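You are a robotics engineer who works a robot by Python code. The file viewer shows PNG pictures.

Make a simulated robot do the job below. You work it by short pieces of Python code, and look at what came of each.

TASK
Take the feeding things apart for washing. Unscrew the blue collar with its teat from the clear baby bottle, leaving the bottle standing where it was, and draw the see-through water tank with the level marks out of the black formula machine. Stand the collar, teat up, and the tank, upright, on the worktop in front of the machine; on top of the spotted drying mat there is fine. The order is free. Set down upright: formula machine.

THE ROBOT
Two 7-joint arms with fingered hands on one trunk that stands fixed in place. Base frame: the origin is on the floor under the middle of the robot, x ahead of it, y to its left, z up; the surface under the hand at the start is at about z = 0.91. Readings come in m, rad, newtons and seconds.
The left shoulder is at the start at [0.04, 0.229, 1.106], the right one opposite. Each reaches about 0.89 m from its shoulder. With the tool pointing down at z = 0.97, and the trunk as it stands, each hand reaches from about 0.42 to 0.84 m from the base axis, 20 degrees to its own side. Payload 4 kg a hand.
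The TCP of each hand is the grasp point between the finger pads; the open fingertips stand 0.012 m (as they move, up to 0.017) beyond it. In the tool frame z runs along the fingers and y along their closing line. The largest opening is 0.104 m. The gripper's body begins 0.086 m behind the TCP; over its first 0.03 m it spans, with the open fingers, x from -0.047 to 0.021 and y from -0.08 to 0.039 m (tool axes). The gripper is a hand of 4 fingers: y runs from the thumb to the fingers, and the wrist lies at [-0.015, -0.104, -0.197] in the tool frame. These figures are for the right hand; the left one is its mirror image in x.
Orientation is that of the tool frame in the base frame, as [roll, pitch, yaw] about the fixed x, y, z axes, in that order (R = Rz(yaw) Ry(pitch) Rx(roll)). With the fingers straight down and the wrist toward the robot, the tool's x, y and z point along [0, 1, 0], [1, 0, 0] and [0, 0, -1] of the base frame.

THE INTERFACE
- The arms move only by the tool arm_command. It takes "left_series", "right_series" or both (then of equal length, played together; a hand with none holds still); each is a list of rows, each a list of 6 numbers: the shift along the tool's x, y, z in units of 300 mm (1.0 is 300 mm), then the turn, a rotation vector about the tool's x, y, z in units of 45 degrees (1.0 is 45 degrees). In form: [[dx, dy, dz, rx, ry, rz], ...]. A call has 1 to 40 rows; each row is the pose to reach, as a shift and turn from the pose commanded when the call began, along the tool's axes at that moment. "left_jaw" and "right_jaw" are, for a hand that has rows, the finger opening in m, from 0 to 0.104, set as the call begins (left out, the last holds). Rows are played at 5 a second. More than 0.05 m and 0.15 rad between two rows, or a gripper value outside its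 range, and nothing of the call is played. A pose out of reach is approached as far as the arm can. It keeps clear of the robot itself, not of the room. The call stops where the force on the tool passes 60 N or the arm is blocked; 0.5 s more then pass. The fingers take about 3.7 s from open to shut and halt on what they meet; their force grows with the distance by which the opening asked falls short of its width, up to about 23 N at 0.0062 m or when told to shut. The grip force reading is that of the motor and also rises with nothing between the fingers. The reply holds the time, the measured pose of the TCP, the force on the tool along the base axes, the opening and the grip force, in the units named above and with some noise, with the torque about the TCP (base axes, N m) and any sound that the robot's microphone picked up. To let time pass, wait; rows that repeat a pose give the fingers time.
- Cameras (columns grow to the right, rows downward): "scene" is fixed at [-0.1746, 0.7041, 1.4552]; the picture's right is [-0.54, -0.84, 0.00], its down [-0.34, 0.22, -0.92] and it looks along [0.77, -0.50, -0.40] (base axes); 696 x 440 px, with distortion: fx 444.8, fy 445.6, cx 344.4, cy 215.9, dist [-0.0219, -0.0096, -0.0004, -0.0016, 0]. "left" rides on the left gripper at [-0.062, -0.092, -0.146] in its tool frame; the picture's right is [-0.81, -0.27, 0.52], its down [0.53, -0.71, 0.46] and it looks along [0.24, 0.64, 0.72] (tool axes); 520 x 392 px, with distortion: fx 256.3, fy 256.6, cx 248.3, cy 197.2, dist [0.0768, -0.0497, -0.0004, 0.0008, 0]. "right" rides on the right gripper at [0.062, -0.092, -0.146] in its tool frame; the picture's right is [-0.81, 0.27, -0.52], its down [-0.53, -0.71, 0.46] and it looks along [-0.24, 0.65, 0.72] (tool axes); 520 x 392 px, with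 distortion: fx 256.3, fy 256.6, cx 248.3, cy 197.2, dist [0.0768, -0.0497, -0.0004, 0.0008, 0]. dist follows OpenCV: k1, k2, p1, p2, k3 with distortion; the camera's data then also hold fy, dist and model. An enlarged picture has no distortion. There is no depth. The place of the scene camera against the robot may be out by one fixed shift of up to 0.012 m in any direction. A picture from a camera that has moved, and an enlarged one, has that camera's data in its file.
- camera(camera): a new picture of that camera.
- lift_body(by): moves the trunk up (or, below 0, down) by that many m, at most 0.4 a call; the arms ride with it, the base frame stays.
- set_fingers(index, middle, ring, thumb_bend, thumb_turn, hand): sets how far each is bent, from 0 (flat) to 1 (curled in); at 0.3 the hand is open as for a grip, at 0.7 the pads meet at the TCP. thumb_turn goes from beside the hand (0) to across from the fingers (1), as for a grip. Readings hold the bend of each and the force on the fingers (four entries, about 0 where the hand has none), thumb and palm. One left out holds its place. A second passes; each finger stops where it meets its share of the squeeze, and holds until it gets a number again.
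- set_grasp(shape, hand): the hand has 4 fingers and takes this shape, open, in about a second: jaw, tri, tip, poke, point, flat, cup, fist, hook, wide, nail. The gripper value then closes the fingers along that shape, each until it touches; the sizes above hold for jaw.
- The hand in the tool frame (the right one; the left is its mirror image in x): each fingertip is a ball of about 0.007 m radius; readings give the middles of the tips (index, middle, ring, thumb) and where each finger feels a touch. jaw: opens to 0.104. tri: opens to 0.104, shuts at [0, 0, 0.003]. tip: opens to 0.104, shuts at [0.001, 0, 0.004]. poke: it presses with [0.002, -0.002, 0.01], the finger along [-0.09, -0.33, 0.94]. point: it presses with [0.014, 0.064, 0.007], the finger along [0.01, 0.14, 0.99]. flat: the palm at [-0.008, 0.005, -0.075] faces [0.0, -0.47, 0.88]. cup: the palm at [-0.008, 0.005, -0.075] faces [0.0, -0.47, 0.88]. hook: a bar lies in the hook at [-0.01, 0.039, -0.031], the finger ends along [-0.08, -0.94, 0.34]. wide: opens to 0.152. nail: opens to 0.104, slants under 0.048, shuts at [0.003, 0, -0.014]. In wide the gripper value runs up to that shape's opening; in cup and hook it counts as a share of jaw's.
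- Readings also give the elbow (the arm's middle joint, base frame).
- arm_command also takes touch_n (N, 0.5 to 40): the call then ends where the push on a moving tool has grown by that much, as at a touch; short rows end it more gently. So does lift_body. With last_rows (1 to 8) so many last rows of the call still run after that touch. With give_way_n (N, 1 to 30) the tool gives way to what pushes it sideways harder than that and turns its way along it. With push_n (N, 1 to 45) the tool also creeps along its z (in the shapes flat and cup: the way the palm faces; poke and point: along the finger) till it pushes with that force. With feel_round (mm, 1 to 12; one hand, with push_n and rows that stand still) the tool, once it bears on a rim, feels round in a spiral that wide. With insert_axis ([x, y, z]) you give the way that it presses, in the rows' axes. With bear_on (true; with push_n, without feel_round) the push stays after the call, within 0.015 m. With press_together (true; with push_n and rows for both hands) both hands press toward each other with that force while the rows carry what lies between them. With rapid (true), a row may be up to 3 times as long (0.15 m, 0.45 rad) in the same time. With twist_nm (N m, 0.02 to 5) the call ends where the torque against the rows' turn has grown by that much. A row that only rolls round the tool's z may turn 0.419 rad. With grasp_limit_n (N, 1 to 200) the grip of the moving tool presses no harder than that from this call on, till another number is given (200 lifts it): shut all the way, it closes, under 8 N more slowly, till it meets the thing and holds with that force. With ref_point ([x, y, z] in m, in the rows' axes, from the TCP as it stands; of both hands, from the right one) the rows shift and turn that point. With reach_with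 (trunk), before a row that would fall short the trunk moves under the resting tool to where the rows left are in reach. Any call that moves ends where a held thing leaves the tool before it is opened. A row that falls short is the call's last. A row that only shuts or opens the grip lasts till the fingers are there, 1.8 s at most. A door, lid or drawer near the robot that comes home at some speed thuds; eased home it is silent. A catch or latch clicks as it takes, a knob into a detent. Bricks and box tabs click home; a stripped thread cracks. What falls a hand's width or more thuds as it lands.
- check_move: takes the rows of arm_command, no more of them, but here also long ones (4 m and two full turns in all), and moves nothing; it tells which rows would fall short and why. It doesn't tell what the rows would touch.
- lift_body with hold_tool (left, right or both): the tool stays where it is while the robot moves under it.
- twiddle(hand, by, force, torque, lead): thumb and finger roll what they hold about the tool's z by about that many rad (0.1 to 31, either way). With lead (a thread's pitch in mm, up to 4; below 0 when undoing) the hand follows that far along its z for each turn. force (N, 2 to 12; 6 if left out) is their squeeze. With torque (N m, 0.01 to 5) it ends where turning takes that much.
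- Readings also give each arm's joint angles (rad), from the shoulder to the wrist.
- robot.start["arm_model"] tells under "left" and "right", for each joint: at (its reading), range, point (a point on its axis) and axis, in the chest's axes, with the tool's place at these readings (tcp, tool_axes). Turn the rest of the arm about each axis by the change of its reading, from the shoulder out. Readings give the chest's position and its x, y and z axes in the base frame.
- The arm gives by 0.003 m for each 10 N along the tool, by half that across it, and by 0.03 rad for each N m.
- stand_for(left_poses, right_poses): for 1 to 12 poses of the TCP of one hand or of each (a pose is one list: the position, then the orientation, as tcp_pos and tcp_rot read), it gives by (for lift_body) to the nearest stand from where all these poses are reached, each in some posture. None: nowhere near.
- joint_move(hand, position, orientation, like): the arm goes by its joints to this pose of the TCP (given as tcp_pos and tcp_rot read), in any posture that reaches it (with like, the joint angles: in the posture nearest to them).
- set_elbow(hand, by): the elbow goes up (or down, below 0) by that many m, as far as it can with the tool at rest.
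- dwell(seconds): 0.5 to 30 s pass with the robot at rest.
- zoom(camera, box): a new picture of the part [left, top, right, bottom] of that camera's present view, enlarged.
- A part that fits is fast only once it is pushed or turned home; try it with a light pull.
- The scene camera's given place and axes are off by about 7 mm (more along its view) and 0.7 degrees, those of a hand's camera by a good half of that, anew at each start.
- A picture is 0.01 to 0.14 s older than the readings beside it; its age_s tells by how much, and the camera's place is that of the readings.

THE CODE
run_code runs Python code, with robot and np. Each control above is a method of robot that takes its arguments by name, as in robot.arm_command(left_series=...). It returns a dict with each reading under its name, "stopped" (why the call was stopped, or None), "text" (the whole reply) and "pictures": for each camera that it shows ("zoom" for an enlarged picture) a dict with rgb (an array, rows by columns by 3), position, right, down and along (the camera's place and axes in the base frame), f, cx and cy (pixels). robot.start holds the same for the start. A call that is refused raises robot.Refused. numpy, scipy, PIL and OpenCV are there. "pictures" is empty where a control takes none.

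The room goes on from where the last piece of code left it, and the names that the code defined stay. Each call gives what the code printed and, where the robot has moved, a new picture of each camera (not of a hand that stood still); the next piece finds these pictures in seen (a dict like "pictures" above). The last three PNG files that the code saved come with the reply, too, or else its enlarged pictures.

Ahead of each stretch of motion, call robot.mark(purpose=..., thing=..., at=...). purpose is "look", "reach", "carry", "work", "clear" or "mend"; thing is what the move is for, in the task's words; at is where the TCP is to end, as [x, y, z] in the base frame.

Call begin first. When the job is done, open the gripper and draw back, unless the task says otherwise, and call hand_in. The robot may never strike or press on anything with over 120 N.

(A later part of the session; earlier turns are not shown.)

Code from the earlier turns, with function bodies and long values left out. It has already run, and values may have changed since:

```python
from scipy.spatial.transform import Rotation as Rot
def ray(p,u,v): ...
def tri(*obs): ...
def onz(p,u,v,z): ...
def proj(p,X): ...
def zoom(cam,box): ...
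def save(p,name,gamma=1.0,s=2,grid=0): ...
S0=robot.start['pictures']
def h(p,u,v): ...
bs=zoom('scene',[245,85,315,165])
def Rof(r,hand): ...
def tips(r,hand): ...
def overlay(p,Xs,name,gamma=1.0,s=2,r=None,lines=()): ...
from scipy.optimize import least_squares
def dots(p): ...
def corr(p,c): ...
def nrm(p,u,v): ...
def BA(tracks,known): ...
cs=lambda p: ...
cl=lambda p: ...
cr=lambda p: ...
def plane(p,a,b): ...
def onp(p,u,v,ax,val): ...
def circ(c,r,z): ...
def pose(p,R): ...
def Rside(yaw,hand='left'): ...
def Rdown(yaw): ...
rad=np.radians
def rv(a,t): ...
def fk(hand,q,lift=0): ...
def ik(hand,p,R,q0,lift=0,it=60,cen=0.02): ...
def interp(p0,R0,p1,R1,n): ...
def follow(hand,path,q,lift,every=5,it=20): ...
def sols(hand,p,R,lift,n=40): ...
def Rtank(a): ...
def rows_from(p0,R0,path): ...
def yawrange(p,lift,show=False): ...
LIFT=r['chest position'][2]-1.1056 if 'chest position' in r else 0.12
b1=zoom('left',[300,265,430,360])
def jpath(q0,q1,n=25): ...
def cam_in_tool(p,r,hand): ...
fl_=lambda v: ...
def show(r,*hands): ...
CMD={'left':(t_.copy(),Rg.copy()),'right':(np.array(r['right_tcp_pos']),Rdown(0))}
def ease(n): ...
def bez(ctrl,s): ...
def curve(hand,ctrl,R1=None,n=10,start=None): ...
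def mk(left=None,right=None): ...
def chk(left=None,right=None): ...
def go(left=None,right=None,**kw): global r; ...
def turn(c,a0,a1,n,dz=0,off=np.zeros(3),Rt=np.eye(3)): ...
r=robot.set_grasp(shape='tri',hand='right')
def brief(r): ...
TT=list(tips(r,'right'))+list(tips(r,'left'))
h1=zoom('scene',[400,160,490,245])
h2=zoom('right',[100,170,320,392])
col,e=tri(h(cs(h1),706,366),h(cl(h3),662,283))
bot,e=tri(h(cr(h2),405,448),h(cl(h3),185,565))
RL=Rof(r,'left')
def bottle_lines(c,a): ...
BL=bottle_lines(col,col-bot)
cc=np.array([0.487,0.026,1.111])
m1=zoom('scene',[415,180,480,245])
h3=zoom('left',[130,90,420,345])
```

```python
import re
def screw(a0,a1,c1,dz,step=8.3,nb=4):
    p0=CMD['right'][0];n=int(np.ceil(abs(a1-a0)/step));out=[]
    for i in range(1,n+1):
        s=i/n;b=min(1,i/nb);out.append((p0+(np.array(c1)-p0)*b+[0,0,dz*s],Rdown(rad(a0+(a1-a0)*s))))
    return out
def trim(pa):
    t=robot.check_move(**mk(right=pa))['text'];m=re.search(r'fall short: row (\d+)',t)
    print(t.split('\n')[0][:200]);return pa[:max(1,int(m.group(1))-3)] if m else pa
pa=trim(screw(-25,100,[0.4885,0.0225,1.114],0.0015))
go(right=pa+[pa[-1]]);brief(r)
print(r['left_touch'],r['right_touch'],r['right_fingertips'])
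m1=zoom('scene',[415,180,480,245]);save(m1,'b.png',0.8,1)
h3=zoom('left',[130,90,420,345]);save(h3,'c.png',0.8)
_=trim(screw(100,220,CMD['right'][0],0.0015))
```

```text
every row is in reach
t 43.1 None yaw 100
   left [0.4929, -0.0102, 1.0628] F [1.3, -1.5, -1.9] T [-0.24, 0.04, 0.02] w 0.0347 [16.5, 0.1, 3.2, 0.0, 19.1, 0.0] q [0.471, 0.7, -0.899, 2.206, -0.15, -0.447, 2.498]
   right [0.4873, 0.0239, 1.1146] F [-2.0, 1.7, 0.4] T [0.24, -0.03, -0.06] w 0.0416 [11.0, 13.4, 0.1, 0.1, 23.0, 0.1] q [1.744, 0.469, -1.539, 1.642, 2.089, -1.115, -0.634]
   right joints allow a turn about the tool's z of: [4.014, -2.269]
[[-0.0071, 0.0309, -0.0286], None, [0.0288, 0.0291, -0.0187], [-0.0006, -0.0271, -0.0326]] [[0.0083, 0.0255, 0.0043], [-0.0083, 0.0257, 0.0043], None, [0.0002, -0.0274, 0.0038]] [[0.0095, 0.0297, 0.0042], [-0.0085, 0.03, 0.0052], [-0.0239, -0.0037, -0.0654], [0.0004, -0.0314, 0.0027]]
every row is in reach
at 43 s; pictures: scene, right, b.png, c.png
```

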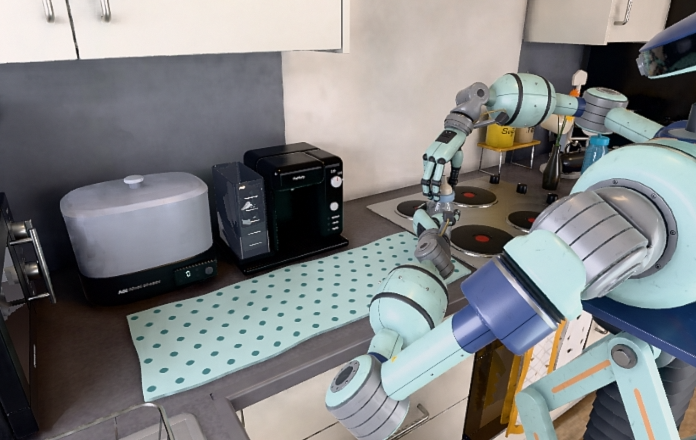

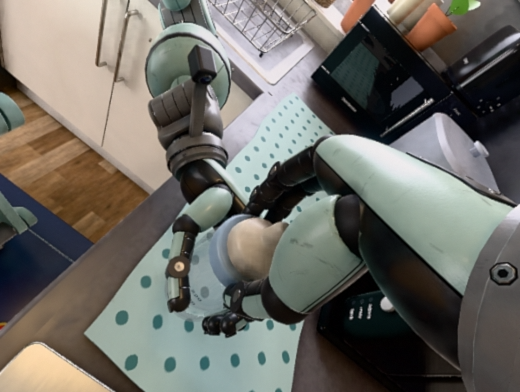

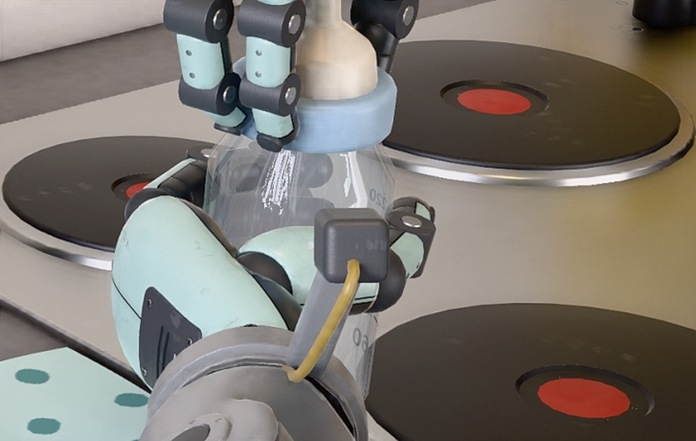

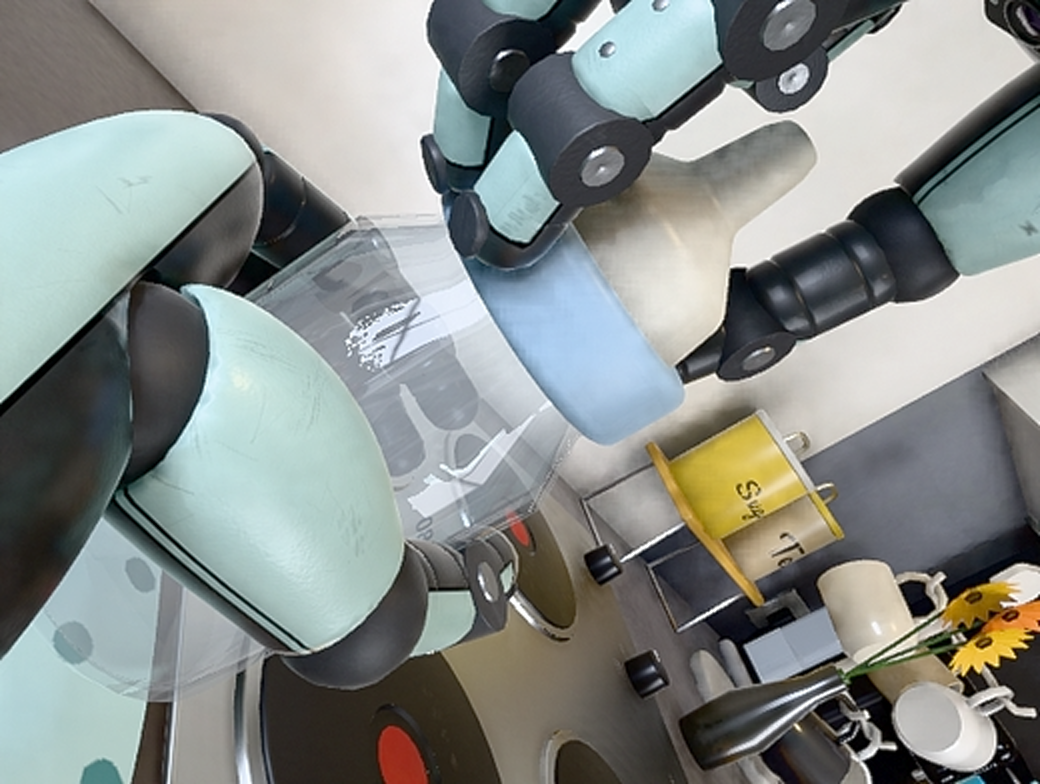

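```python
pa=trim(screw(100,215,CMD['right'][0]+[-0.0005,0.0005,0],0.006))
go(right=pa+[pa[-1]]*2);brief(r)
print(r['left_touch'],r['right_touch'],r['right_fingertips'])
m1=zoom('scene',[415,180,480,245]);save(m1,'b.png',0.8,1)
h3=zoom('left',[130,90,420,345]);save(h3,'c.png',0.8)
```

```text
every row is in reach
t 46.4 None yaw -145
   left [0.4908, -0.0099, 1.0628] F [-0.26, 1.13, -0.36] T [-0.04, -0.01, 0.01] w 0.0347 [16.0, 0.1, 3.0, 0.1, 18.2, 0.0] q [0.475, 0.705, -0.902, 2.208, -0.147, -0.447, 2.494]
   right [0.4869, 0.0235, 1.1202] F [-0.1, -1.11, -0.34] T [-0.03, 0.01, -0.05] w 0.0413 [11.0, 12.3, 0.0, 0.0, 22.5, 0.0] q [2.056, -0.171, -2.133, 0.993, 2.541, -1.976, -2.787]
   right joints allow a turn about the tool's z of: [2.793, -0.175]
[[-0.0078, 0.0308, -0.028], None, [0.0294, 0.0279, -0.0182], [-0.0007, -0.0277, -0.0322]] [[0.008, 0.0262, 0.0035], [-0.0082, 0.0257, 0.0036], None, [-0.0014, -0.0266, 0.0028]] [[0.0095, 0.0297, 0.0042], [-0.008, 0.0301, 0.004], [-0.0239, -0.0037, -0.0654], [-0.0005, -0.0306, 0.003]]
at 46 s; pictures: scene, right, b.png, c.png
```

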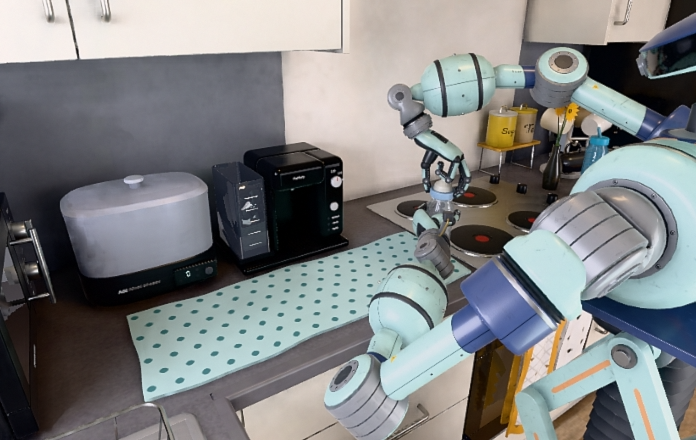

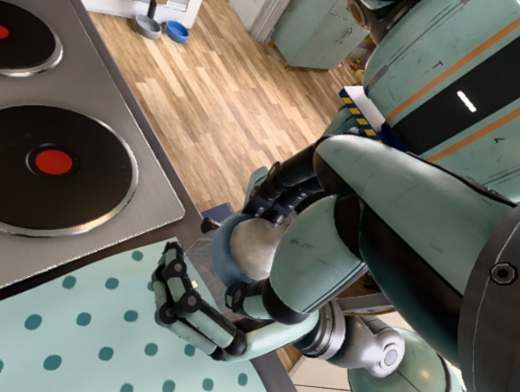

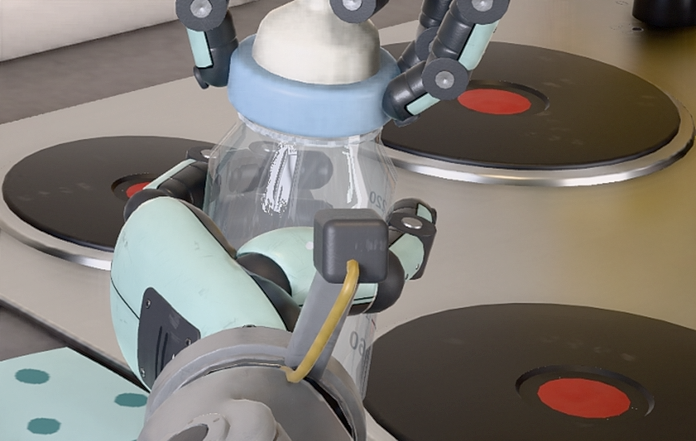

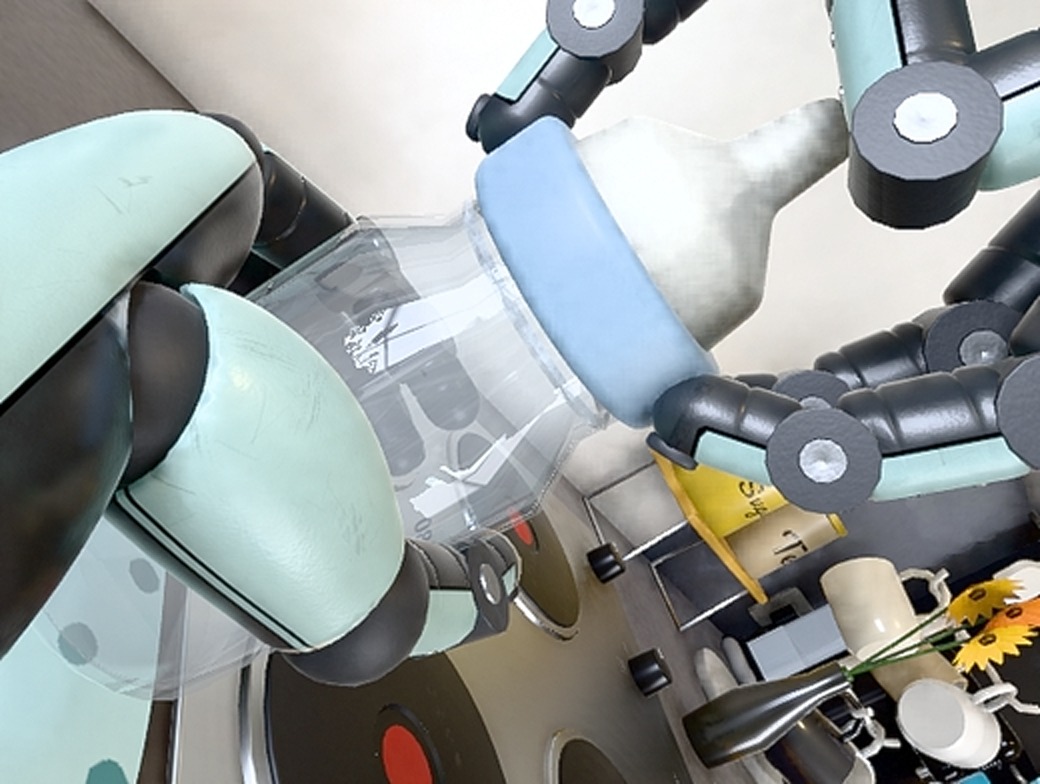

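```python
p1=CMD['right'][0]+[0,0,0.035]
pa=curve('right',[p1],n=6);chk(right=pa)
robot.mark(purpose='work',thing='blue collar with its teat',at=fl_(p1))
go(right=pa,touch_n=6);brief(r)
print(r['left_touch'],r['right_touch'],r['right_fingertips'])
r_free=r
h1=zoom('scene',[400,150,490,245]);save(h1,'a.png',0.8)
h2=zoom('right',[130,190,310,380]);save(h2,'b.png',0.6)
h3=zoom('left',[100,90,440,345]);save(h3,'c.png',1.2)
```

```text
every row is in reach
right fingertips at the last pose, as now bent (base frame): [[0.468, -0.002, 1.151], [0.458, 0.012, 1.151], [0.476, 0.045, 1.221], [0.512, 0.041, 1.152]]
t 48.4 None yaw -145
   left [0.4906, -0.0101, 1.0632] F [0.7, 0.0, -0.6] T [-0.03, -0.02, -0.01] w 0.0347 [16.6, 0.0, 3.4, 0.1, 19.0, 0.1] q [0.475, 0.703, -0.902, 2.206, -0.148, -0.447, 2.494]
   right [0.4877, 0.0212, 1.1555] F [-0.3, -0.4, 0.6] T [0.02, 0.05, -0.04] w 0.0413 [11.1, 11.0, 0.0, 0.1, 21.8, 0.1] q [2.222, -0.276, -2.416, 0.946, 2.812, -1.967, -2.969]
   right joints allow a turn about the tool's z of: [2.967, 0.0]
[[-0.0091, 0.0307, -0.0279], None, [0.0277, 0.0288, -0.0178], [-0.0017, -0.0284, -0.0326]] [[0.0083, 0.0265, 0.0037], [-0.0079, 0.0259, 0.0049], None, [-0.0003, -0.0271, 0.003]] [[0.0095, 0.0297, 0.0042], [-0.008, 0.0301, 0.004], [-0.0239, -0.0037, -0.0654], [0.0006, -0.0309, 0.0024]]
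at 48 s; pictures: scene, right, a.png, b.png, c.png
```

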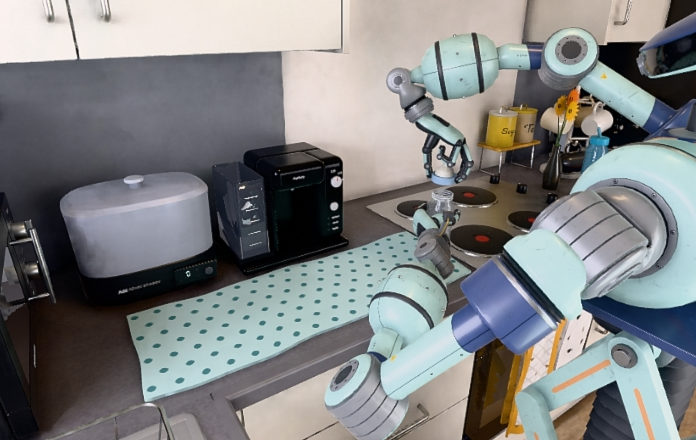

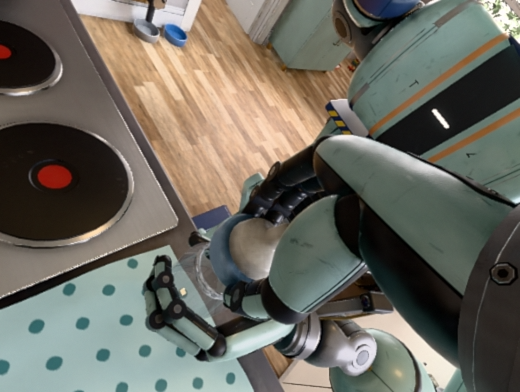

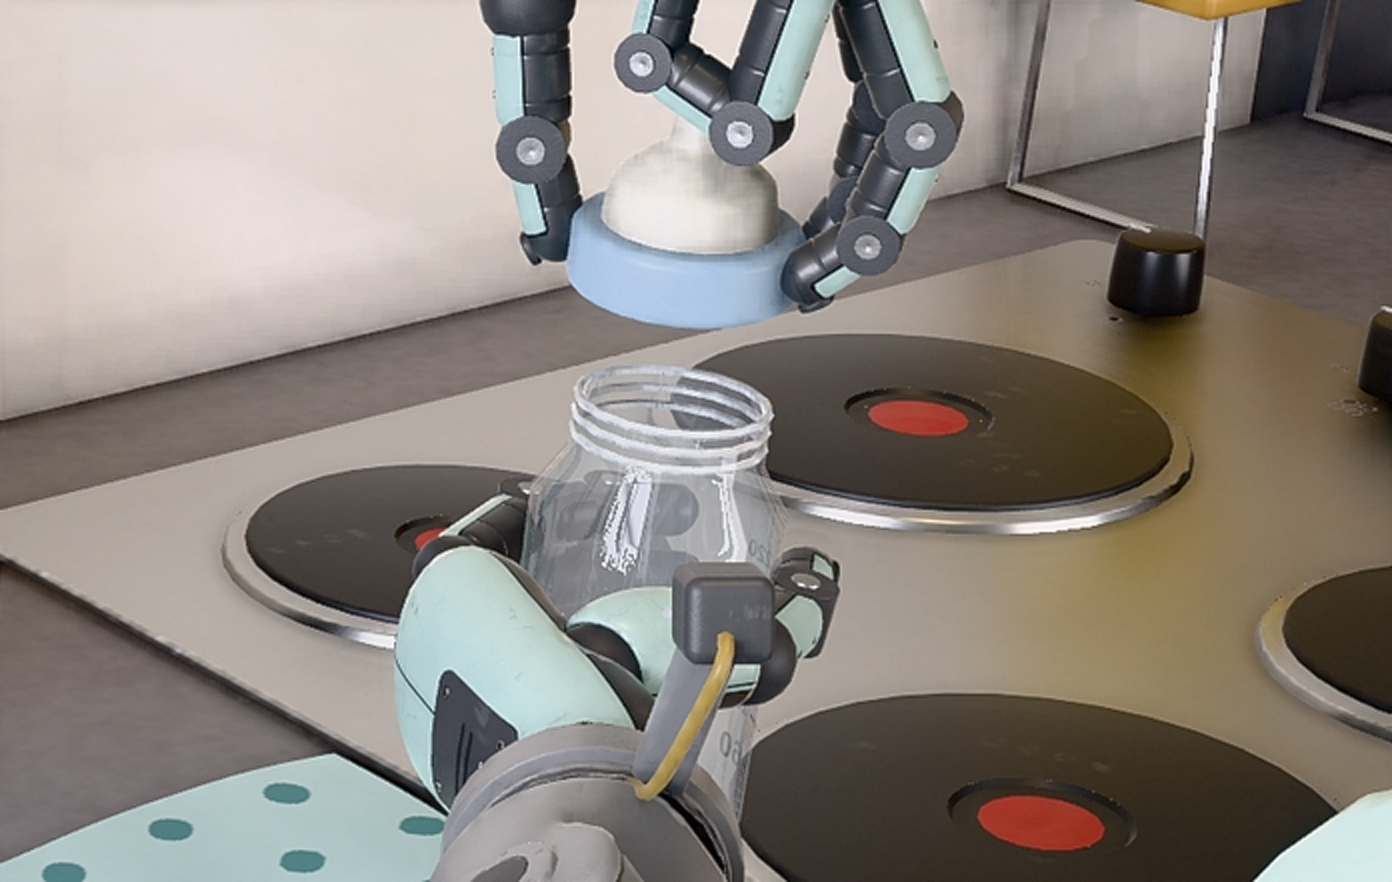

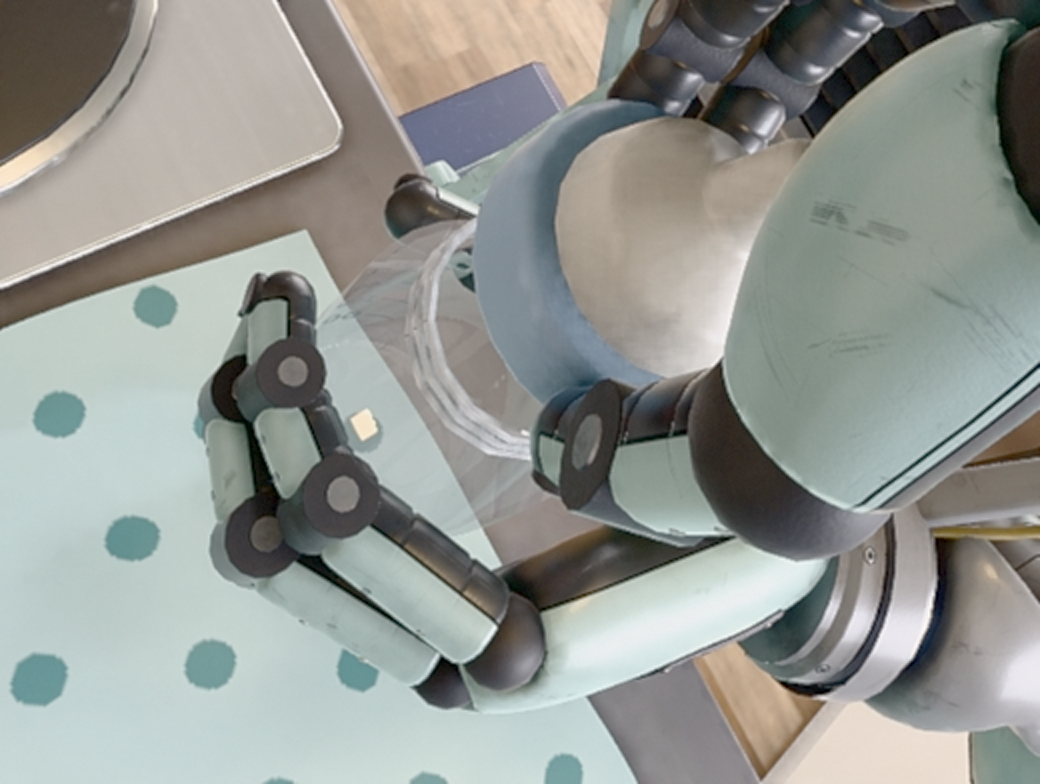

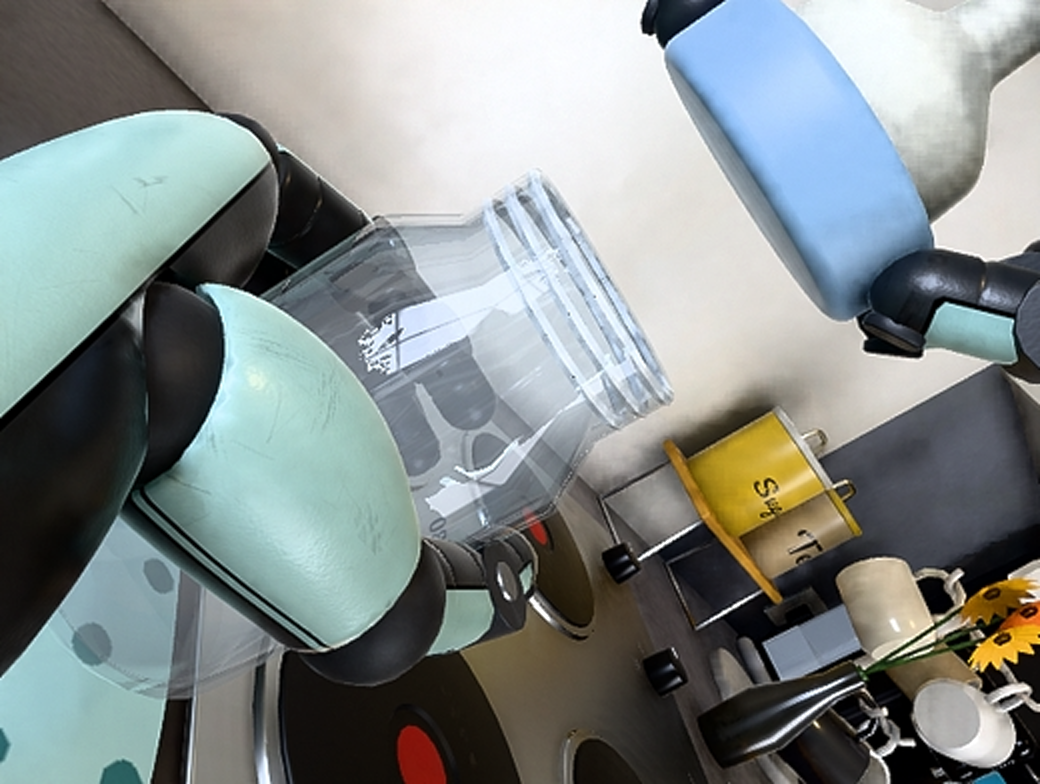

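```python
def fit_bottle(top_obs,sil,c0,a0=(0,0)):
    def f(x):
        c=x[:3];a=np.array([x[3],x[4],1]);a/=np.linalg.norm(a);res=[]
        for p,u,v in top_obs:
            o,d=ray(p,u,v);res+=list(np.cross(c-o,d))
        for p,u,v in sil:
            o,d=ray(p,u,v);n=np.cross(d,a);res.append(abs((c-o)@n)/np.linalg.norm(n)-x[5])
        return res
    s=least_squares(f,np.r_[c0,a0,0.031]);a=np.array([s.x[3],s.x[4],1]);print('res mm',(s.fun*1e3).round(1),'r',s.x[5].round(4))
    return s.x[:3],a/np.linalg.norm(a)
H1,H2,H3=cs(h1),cr(h2),cl(h3)
top,ax=fit_bottle([h(H1,673,398),h(H3,604,285)],[h(H1,527,490),h(H1,790,520),h(H1,757,707),h(H1,742,810),h(H3,375,218),h(H3,553,505),h(H3,265,292),h(H3,215,686),h(H3,275,657),h(H2,360,262),h(H2,325,310),h(H2,480,530)],[0.486,0.024,1.115])
print(top,ax)
RL=Rof(r,'left');pL=np.array(r['left_tcp_pos']);top_t=RL.T@(top-pL);ax_t=RL.T@ax;print(top_t,ax_t)
def azim(p,u,v,c,a,far=True,rr=0.031):
    o,d=ray(p,u,v);w=o-c;dp=d-(d@a)*a;wp=w-(w@a)*a
    t=np.roots([dp@dp,2*dp@wp,wp@wp-rr*rr]).real;t=t.max() if far else t.min();X=w+d*t;Xp=X-(X@a)*a
    return round(float(np.degrees(np.arctan2(Xp[1],Xp[0])))),round(float(X@a),4)
print('zero of 60, start',azim(*h(cs(bs),794,653),np.array([0.8548,0.2442,1.269]),np.array([0,0,1.])),'now',azim(*h(H1,726,745),top,ax))
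print('zero of 220, start',azim(*h(cs(bs),778,426),np.array([0.8548,0.2442,1.269]),np.array([0,0,1.])),azim(*h(cl(b1),598,534),np.array([0.8548,0.2442,1.269]),np.array([0,0,1.])),'now',azim(*h(H1,753,548),top,ax))
# collar in right hand
col,e=tri(h(H1,689,258),h(H3,797,152));print(col,e,Rof(r,'right').T@(col-r['right_tcp_pos']))
CL=[circ(col,0.0275,col[2]-0.0085),circ(col,0.0275,col[2]+0.0085),[col,col+[0,0,0.046]]]
overlay(H1,[],'a.png',0.8,lines=CL+bottle_lines(top-0.007*ax,ax)[2:]);overlay(H3,[],'b.png',1,lines=CL+bottle_lines(top-0.007*ax,ax)[2:])
```

```text
res mm [ 0.9  0.6  0.7 -0.7 -0.7 -1.   1.  -0.1 -0.8 -0.5 -0.3 -0.1 -1.2  0.4
  0.8  0.   0.2  0.6] r 0.0312
[0.48874943 0.01812408 1.11313525] [ 0.02652033 -0.09800036  0.99483295]
[-0.04994252  0.00325085 -0.02808433] [-0.99474699  0.01169571  0.10169386]
zero of 60, start (-77, -0.0995) now (-101, -0.094)
zero of 220, start (-74, -0.0458) (-74, -0.0456) now (-98, -0.0419)
[0.4815 0.0251 1.1512] [0.0006, 0.0006] [-0.00674497  0.00285321  0.00430169]
at 48 s; pictures: a.png, b.png
```

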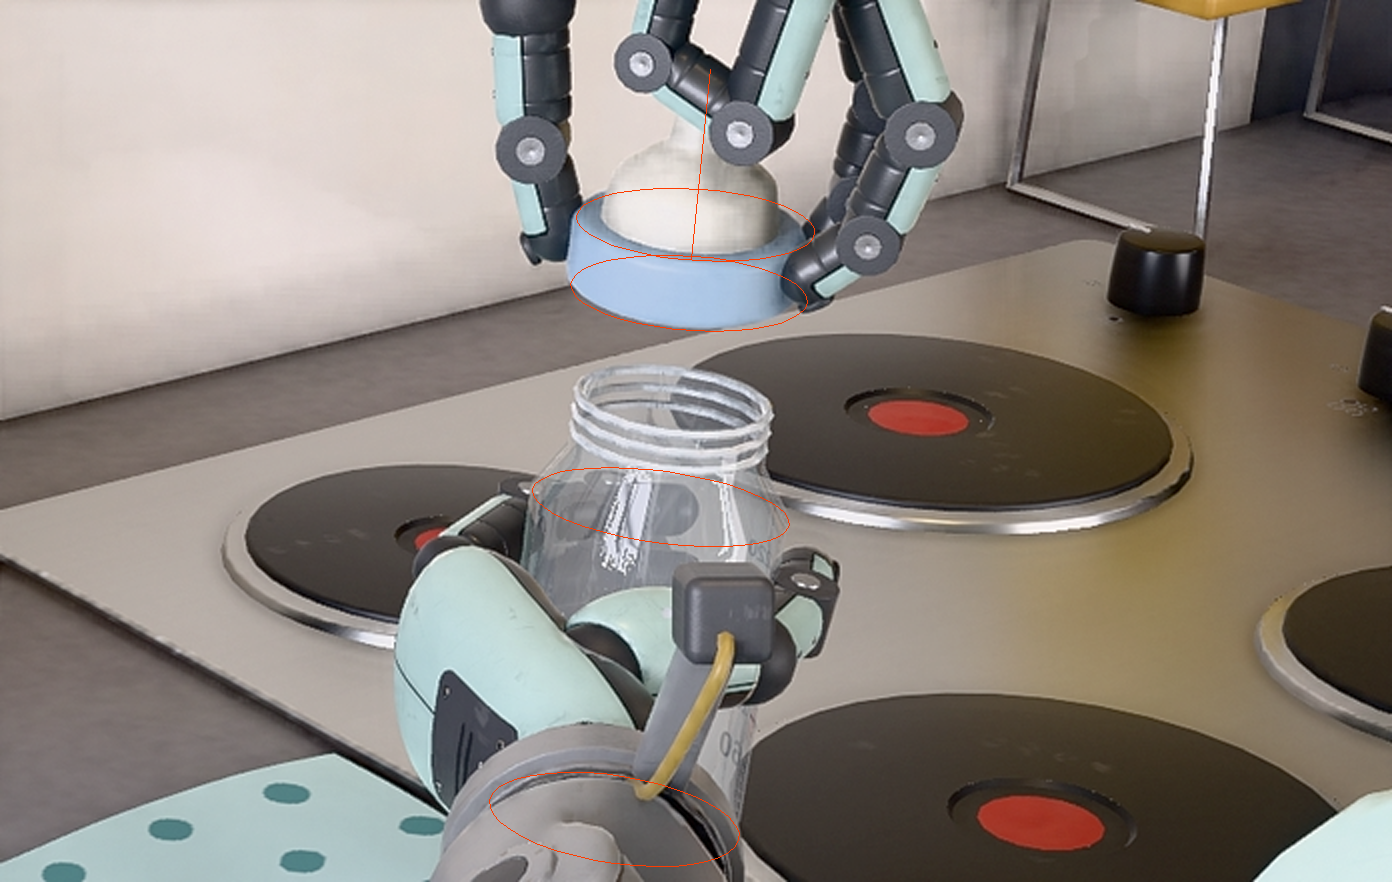

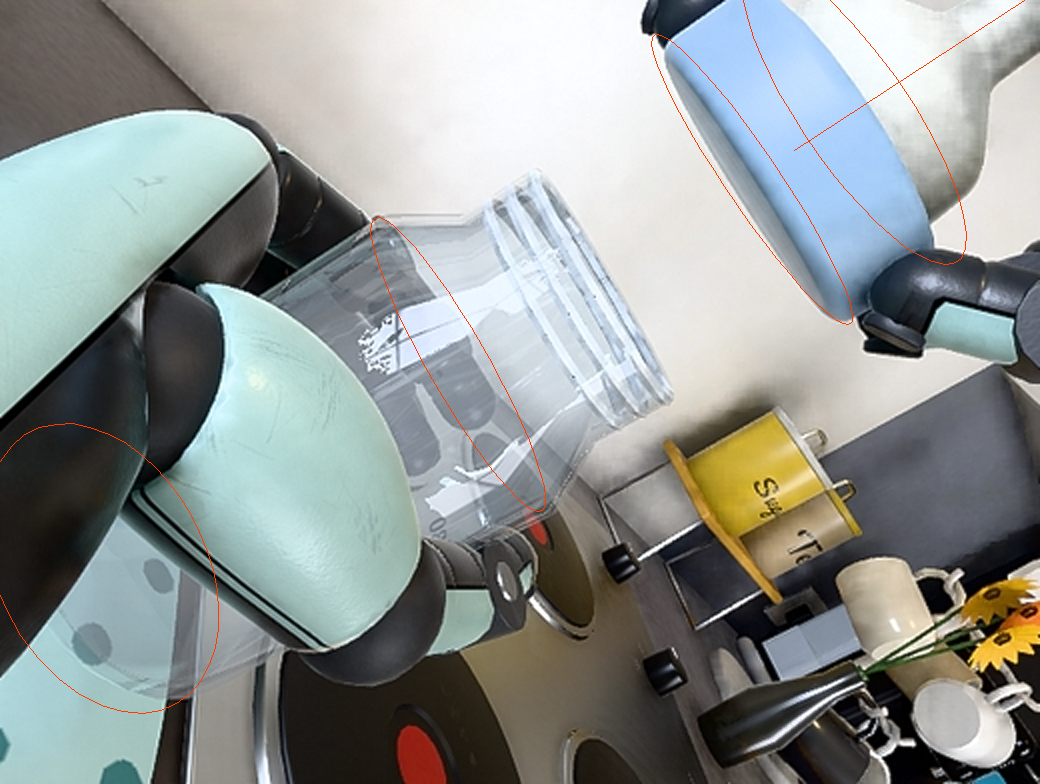

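```python
bc=np.array([0.8550,0.2448])
R0=Rside(rad(-52));Rp=Rot.from_rotvec(-R0[:,1]*rad(2.5)).as_matrix()@R0
print('axis at place',(Rp@ax_t).round(3),'tool z',Rp[:,2].round(3))
bot_t=top_t-0.1115*ax_t
pp=np.r_[bc,1.1545]-Rp@bot_t;print('place TCP',pp.round(4),'flange bottom',(pp+Rp@[0.05,-0.055,-0.13]).round(3))
N=32
pl=curve('left',[[0.55,0.17,1.06],[0.56,0.30,1.30],[0.72,0.28,1.27],pp+[0,0,0.018]],Rp,N)
CMD['right']=(CMD['right'][0],CMD['right'][1])
pc=np.array([0.56,0.20,0.955])
p0=CMD['right'][0];pr=[]
for i in range(1,N+1):
    s=i/N;e1=s*s*(3-2*s);u=np.clip((s-0.22)/0.78,0,1);e2=u*u*(3-2*u)
    pr.append((bez([p0,[0.50,0.02,1.06],[0.55,0.17,0.99],pc],e2),Rdown(rad(215+(70-215)*e1))))
chk(pl,pr)
ql=np.array(r['left_joint angles']);qr=np.array(r['right_joint angles'])
def spheres(hand,p,R,ps):
    m=1 if hand=='right' else -1
    S=[(p+R@[-m*0.01,0,-0.01],0.05),(p+R@[-m*0.012,0,-0.06],0.055),(p+R@[-m*0.015,-0.05,-0.125],0.045),(p+R@[-m*.015,-.104,-.197],0.06),(p+R@[m*0.065,-0.1,-0.155],0.025)]
    S+=[(ps[5]+(ps[4]-ps[5])*0.5,0.075),(ps[4],0.05),(ps[3],0.07)];return S
for i,((a,Ra),(b,Rb)) in enumerate(zip(pl,pr)):
    ql,e,psl=ik('left',a,Ra,ql,LIFT,14);qr,e2,psr=ik('right',b,Rb,qr,LIFT,14)
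    d=min(np.linalg.norm(x-y)-rx-ry for x,rx in spheres('left',a,Ra,psl) for y,ry in spheres('right',b,Rb,psr))
    if i%2: print(i,a.round(3),'bottle bottom',(a+Ra@bot_t).round(3),b.round(3),'gap %.3f'%d)
```

```text
axis at place [ 0.045 -0.039  0.998] tool z [ 0.615 -0.787  0.044]
place TCP [0.8761 0.2147 1.2171] flange bottom [0.754 0.281 1.162]
every row is in reach
left fingertips at the last pose, as now bent (base frame): [[0.894, 0.226, 1.241], [0.891, 0.225, 1.224], [0.89, 0.226, 1.208], [0.862, 0.202, 1.236]]
right fingertips at the last pose, as now bent (base frame): [[0.562, 0.231, 0.95], [0.578, 0.225, 0.95], [0.582, 0.187, 1.02], [0.548, 0.171, 0.951]]
1 [ 0.495 -0.003  1.064] bottle bottom [0.489 0.036 1.003] [0.488 0.023 1.156] gap 0.012
3 [0.501 0.02  1.066] bottle bottom [0.496 0.058 1.005] [0.488 0.023 1.156] gap 0.012
5 [0.512 0.053 1.073] bottle bottom [0.505 0.092 1.012] [0.488 0.023 1.156] gap 0.010
7 [0.524 0.093 1.09 ] bottle bottom [0.516 0.132 1.029] [0.488 0.023 1.155] gap 0.016
9 [0.539 0.136 1.116] bottle bottom [0.53  0.174 1.054] [0.49  0.023 1.145] gap 0.032
11 [0.558 0.177 1.148] bottle bottom [0.548 0.214 1.087] [0.493 0.027 1.128] gap 0.061
13 [0.582 0.212 1.183] bottle bottom [0.57  0.248 1.121] [0.498 0.036 1.104] gap 0.085
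15 [0.613 0.238 1.214] bottle bottom [0.599 0.273 1.152] [0.506 0.053 1.078] gap 0.112
17 [0.65  0.253 1.237] bottle bottom [0.635 0.288 1.175] [0.516 0.077 1.052] gap 0.138
19 [0.692 0.259 1.251] bottle bottom [0.676 0.293 1.188] [0.527 0.106 1.027] gap 0.156
21 [0.737 0.256 1.255] bottle bottom [0.719 0.289 1.193] [0.538 0.135 1.005] gap 0.168
23 [0.78  0.247 1.253] bottle bottom [0.761 0.279 1.19 ] [0.547 0.161 0.986] gap 0.135
25 [0.819 0.236 1.247] bottle bottom [0.799 0.267 1.184] [0.553 0.18  0.972] gap 0.105
27 [0.849 0.225 1.241] bottle bottom [0.829 0.256 1.178] [0.557 0.192 0.963] gap 0.086
29 [0.869 0.218 1.237] bottle bottom [0.848 0.248 1.174] [0.559 0.198 0.957] gap 0.077
31 [0.876 0.215 1.235] bottle bottom [0.855 0.245 1.172] [0.56  0.2   0.955] gap 0.075
at 48 s; pictures: scene
```

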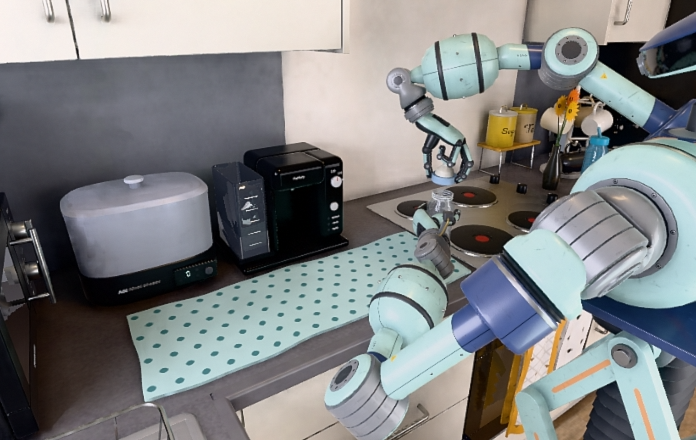

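```python
pr2=[(b,Rb@Rot.from_rotvec([0,-0.09*s,0]).as_matrix()) for (b,Rb),s in zip(pr,ease(N))]
t=robot.check_move(**mk(pl,pr2))['text'];print(t.split('\n')[0])
if 'every row' in t:
    robot.mark(purpose='carry',thing='clear baby bottle and blue collar with its teat',at=fl_(pp))
    go(left=pl,right=pr2);brief(r)
    r_hov=r
    h1=zoom('scene',[245,90,335,175]);overlay(cs(h1),[],'a.png',0.7,lines=[circ(bc,0.031,1.24+.018),circ(bc,0.031,1.158+.018),circ(bc,0.027,1.153)])
    u,v=proj(cs(S0['scene']),pc)[0];print(u,v)
    h2=zoom('scene',[int(u-35),int(v-35),int(u+35),int(v+25)]);cq=np.array(r['right_tcp_pos'])-[0,0,0.004]
    overlay(cs(h2),[],'b.png',0.8,lines=[circ(cq,0.0275,cq[2]-0.0085),circ(cq,0.0275,cq[2]+0.0085),[cq,cq+[0,0,0.046]]])
    h3=zoom('left',[100,90,440,345]);save(h3,'c.png',0.7)
```

```text
every row is in reach
t 55.9 None yaw 70
   left [0.8753, 0.2153, 1.2355] F [0.0, -0.3, 0.1] T [-0.02, 0.0, -0.02] w 0.0346 [15.7, 0.0, 3.6, 0.0, 17.7, 0.1] q [1.419, 0.536, -1.227, 0.902, 0.656, -0.098, 2.231]
   right [0.5594, 0.1995, 0.9531] F [0.1, -0.8, -0.6] T [0.0, -0.01, 0.01] w 0.0413 [11.1, 11.0, 0.0, 0.0, 21.7, 0.0] q [1.745, -0.108, -2.054, 1.227, 1.765, -0.527, 0.077]
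   left joints allow a turn about the tool's z of: [0.524, -0.175]
   right joints allow a turn about the tool's z of: [0.0, -0.698]
357.4459433365383 262.6445059950014
at 56 s; pictures: scene, right, left, a.png, b.png, c.png
```

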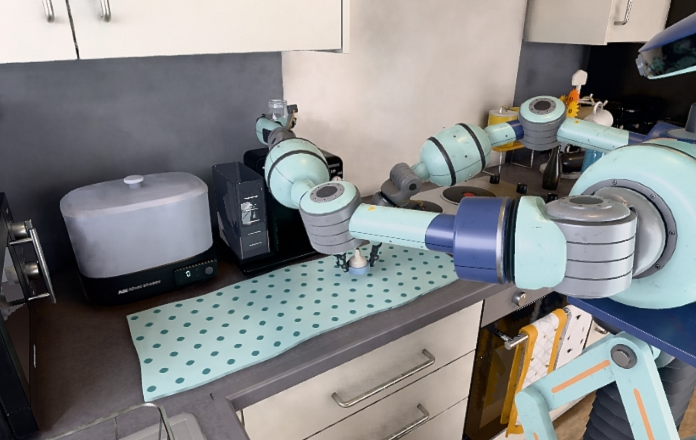

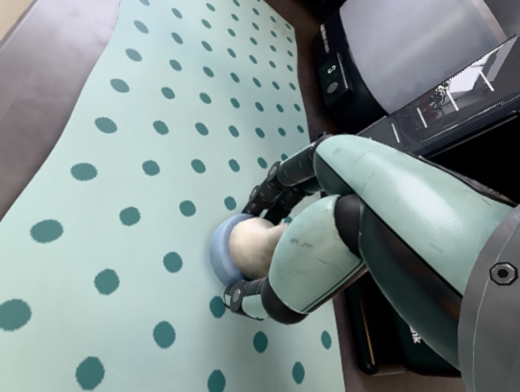

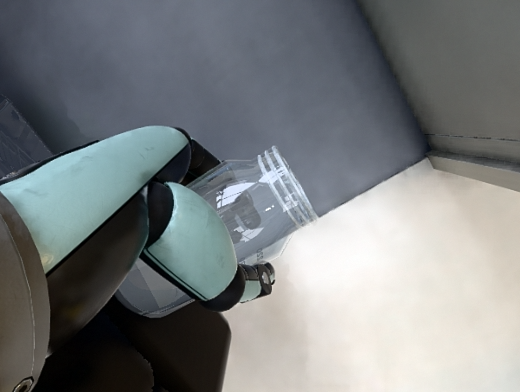

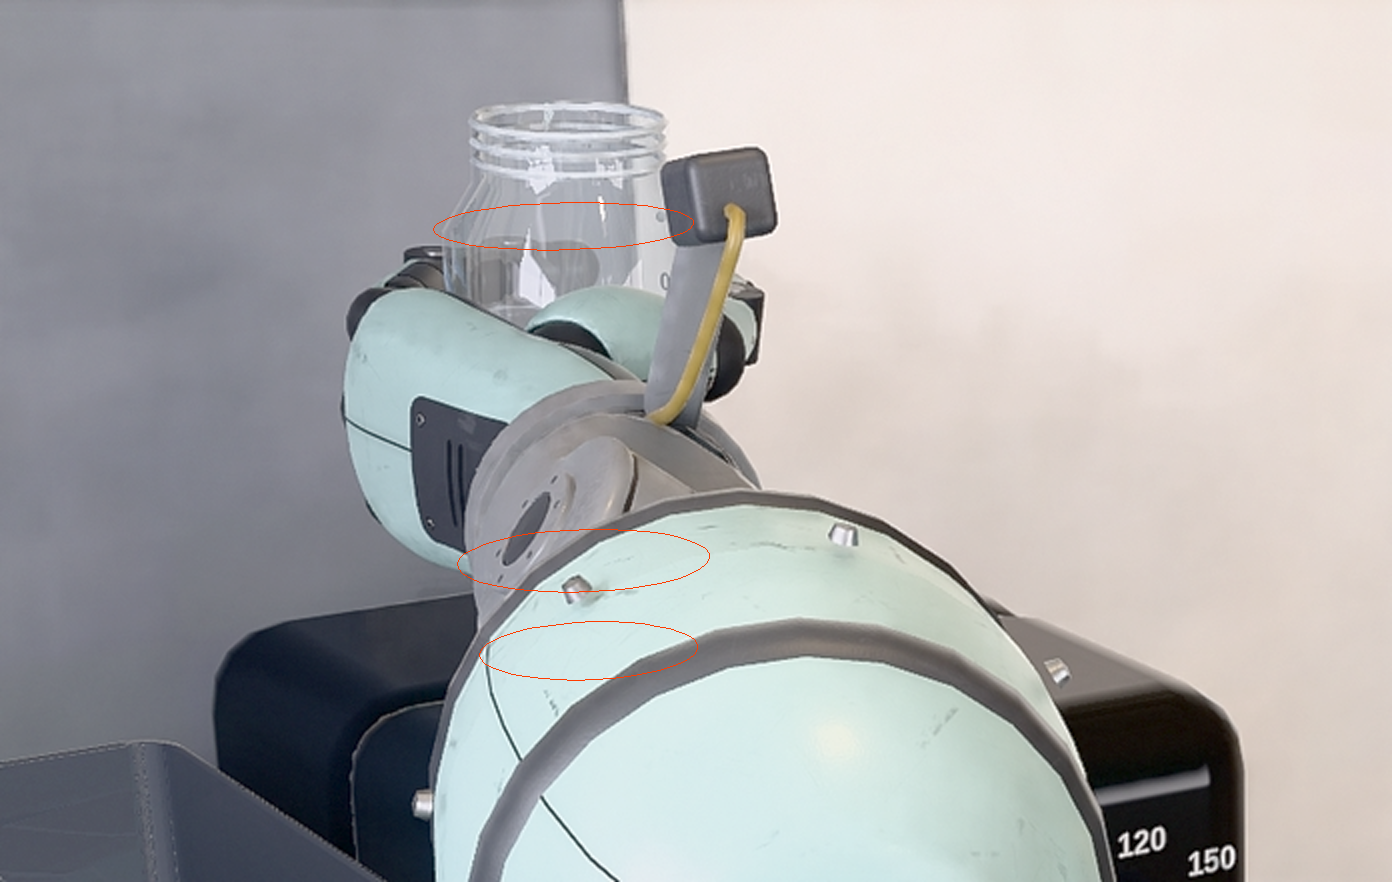

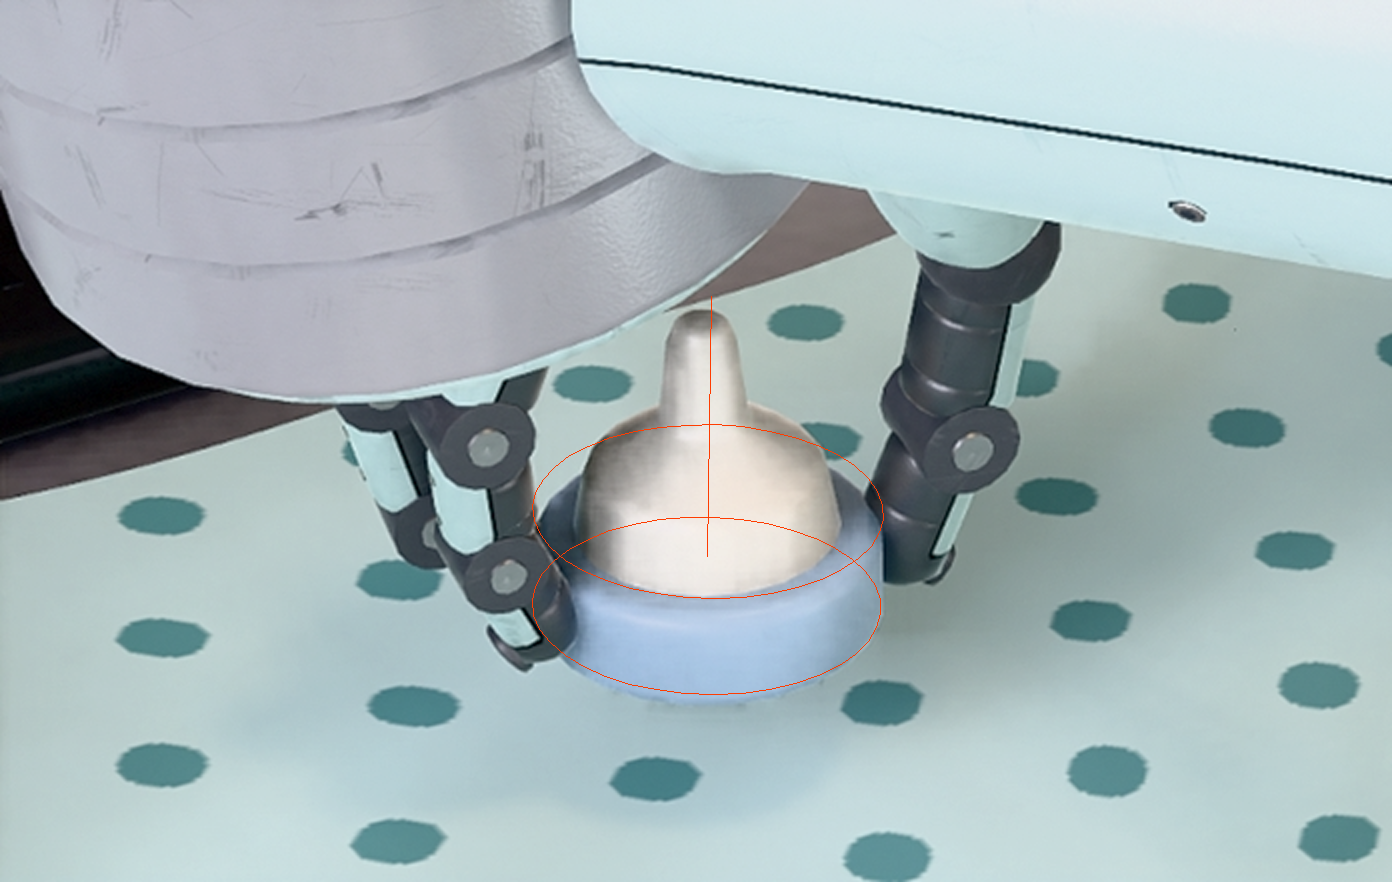

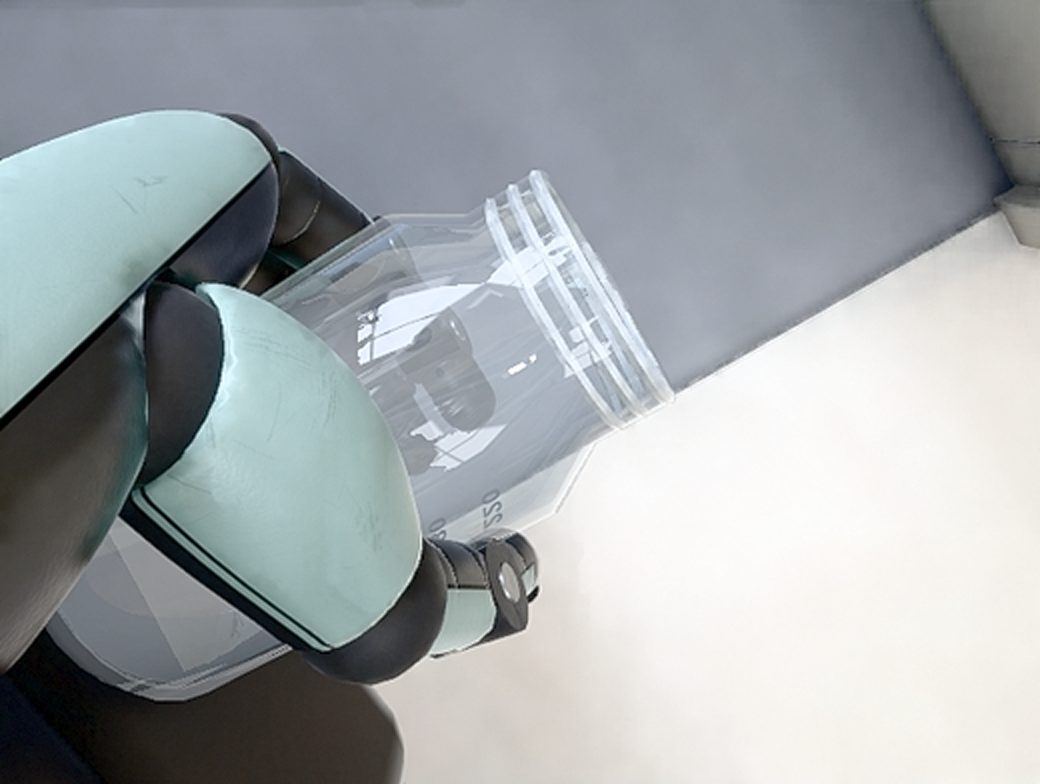

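```python
def line(hand,d,n):
    p0,R0=CMD[hand];return [(p0+np.array(d)*s,R0) for s in np.linspace(0,1,n+1)[1:]]
robot.mark(purpose='carry',thing='clear baby bottle',at=fl_(pp))
p0,R0=CMD['left']
go(left=[(p0-[0,0,d],R0) for d in(0.004,0.008,0.012,0.014,0.016,0.018,0.020,0.022,0.024,0.026)],touch_n=2.5);brief(r);print(r['left_touch'])
robot.mark(purpose='carry',thing='blue collar with its teat',at=[0.56,0.2,0.927])
p0,R0=CMD['right']
go(right=[(p0-[0,0,d],R0) for d in(0.005,0.01,0.015,0.02,0.023,0.025,0.027,0.029,0.031,0.033,0.035,0.037)],touch_n=2.5);brief(r);print(r['right_touch'])
h1=zoom('scene',[245,90,335,175]);overlay(cs(h1),[],'a.png',0.7,1,lines=[circ(bc,0.031,1.24)])
h2=zoom('scene',[322,240,392,300]);save(h2,'b.png',0.8,1)
h3=zoom('left',[100,90,440,345]);save(h3,'c.png',0.6)
```

```text
CMD from reading left
t 57.9 stopped in row 8 (left hand): the force on the tool changed by as much as was asked; the commanded pose now lies on the row's line, as far along as the tool got yaw 70
   left [0.8746, 0.2147, 1.2182] F [-0.5, -0.7, 1.5] T [0.0, 0.04, -0.01] w 0.0347 [16.9, 0.0, 2.7, 0.0, 19.2, 0.0] q [1.381, 0.531, -1.189, 0.901, 0.644, -0.087, 2.206]
   right [0.5607, 0.197, 0.953] F [0.3, 0.5, 0.1] T [-0.01, 0.0, 0.0] w 0.0413 [11.1, 10.9, 0.1, 0.0, 21.7, 0.1] q [1.745, -0.106, -2.054, 1.227, 1.765, -0.527, 0.077]
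   left joints allow a turn about the tool's z of: [0.524, -0.175]
   stopped in row 8 (left hand): the force on the tool changed by as much as was asked; the commanded pose now lies on the row's line, as far along as the tool got
[[-0.0088, 0.0314, -0.0289], None, [0.0287, 0.0274, -0.0176], [-0.0025, -0.028, -0.0327]]
CMD from reading right
t 60.2 stopped in row 9 (right hand): the force on the tool changed by as much as was asked; the commanded pose now lies on the row's line, as far along as the tool got yaw 70
   left [0.875, 0.2138, 1.2196] F [-0.8, -0.2, 0.8] T [0.0, 0.06, -0.04] w 0.0347 [15.5, 0.0, 3.5, 0.0, 17.7, 0.0] q [1.381, 0.529, -1.19, 0.897, 0.646, -0.086, 2.206]
   right [0.5599, 0.1974, 0.9258] F [0.7, 0.7, 1.7] T [0.04, 0.01, -0.04] w 0.041 [10.8, 12.7, 0.1, 0.1, 24.1, 0.1] q [1.567, -0.063, -1.873, 1.204, 1.506, -0.646, 0.101]
   right joints allow a turn about the tool's z of: [1.571, -0.698]
   stopped in row 9 (right hand): the force on the tool changed by as much as was asked; the commanded pose now lies on the row's line, as far along as the tool got
[[0.0082, 0.0259, 0.004], [-0.0087, 0.0257, 0.0039], None, [-0.0009, -0.027, 0.0032]]
at 60 s; pictures: scene, right, left, a.png, b.png, c.png
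```

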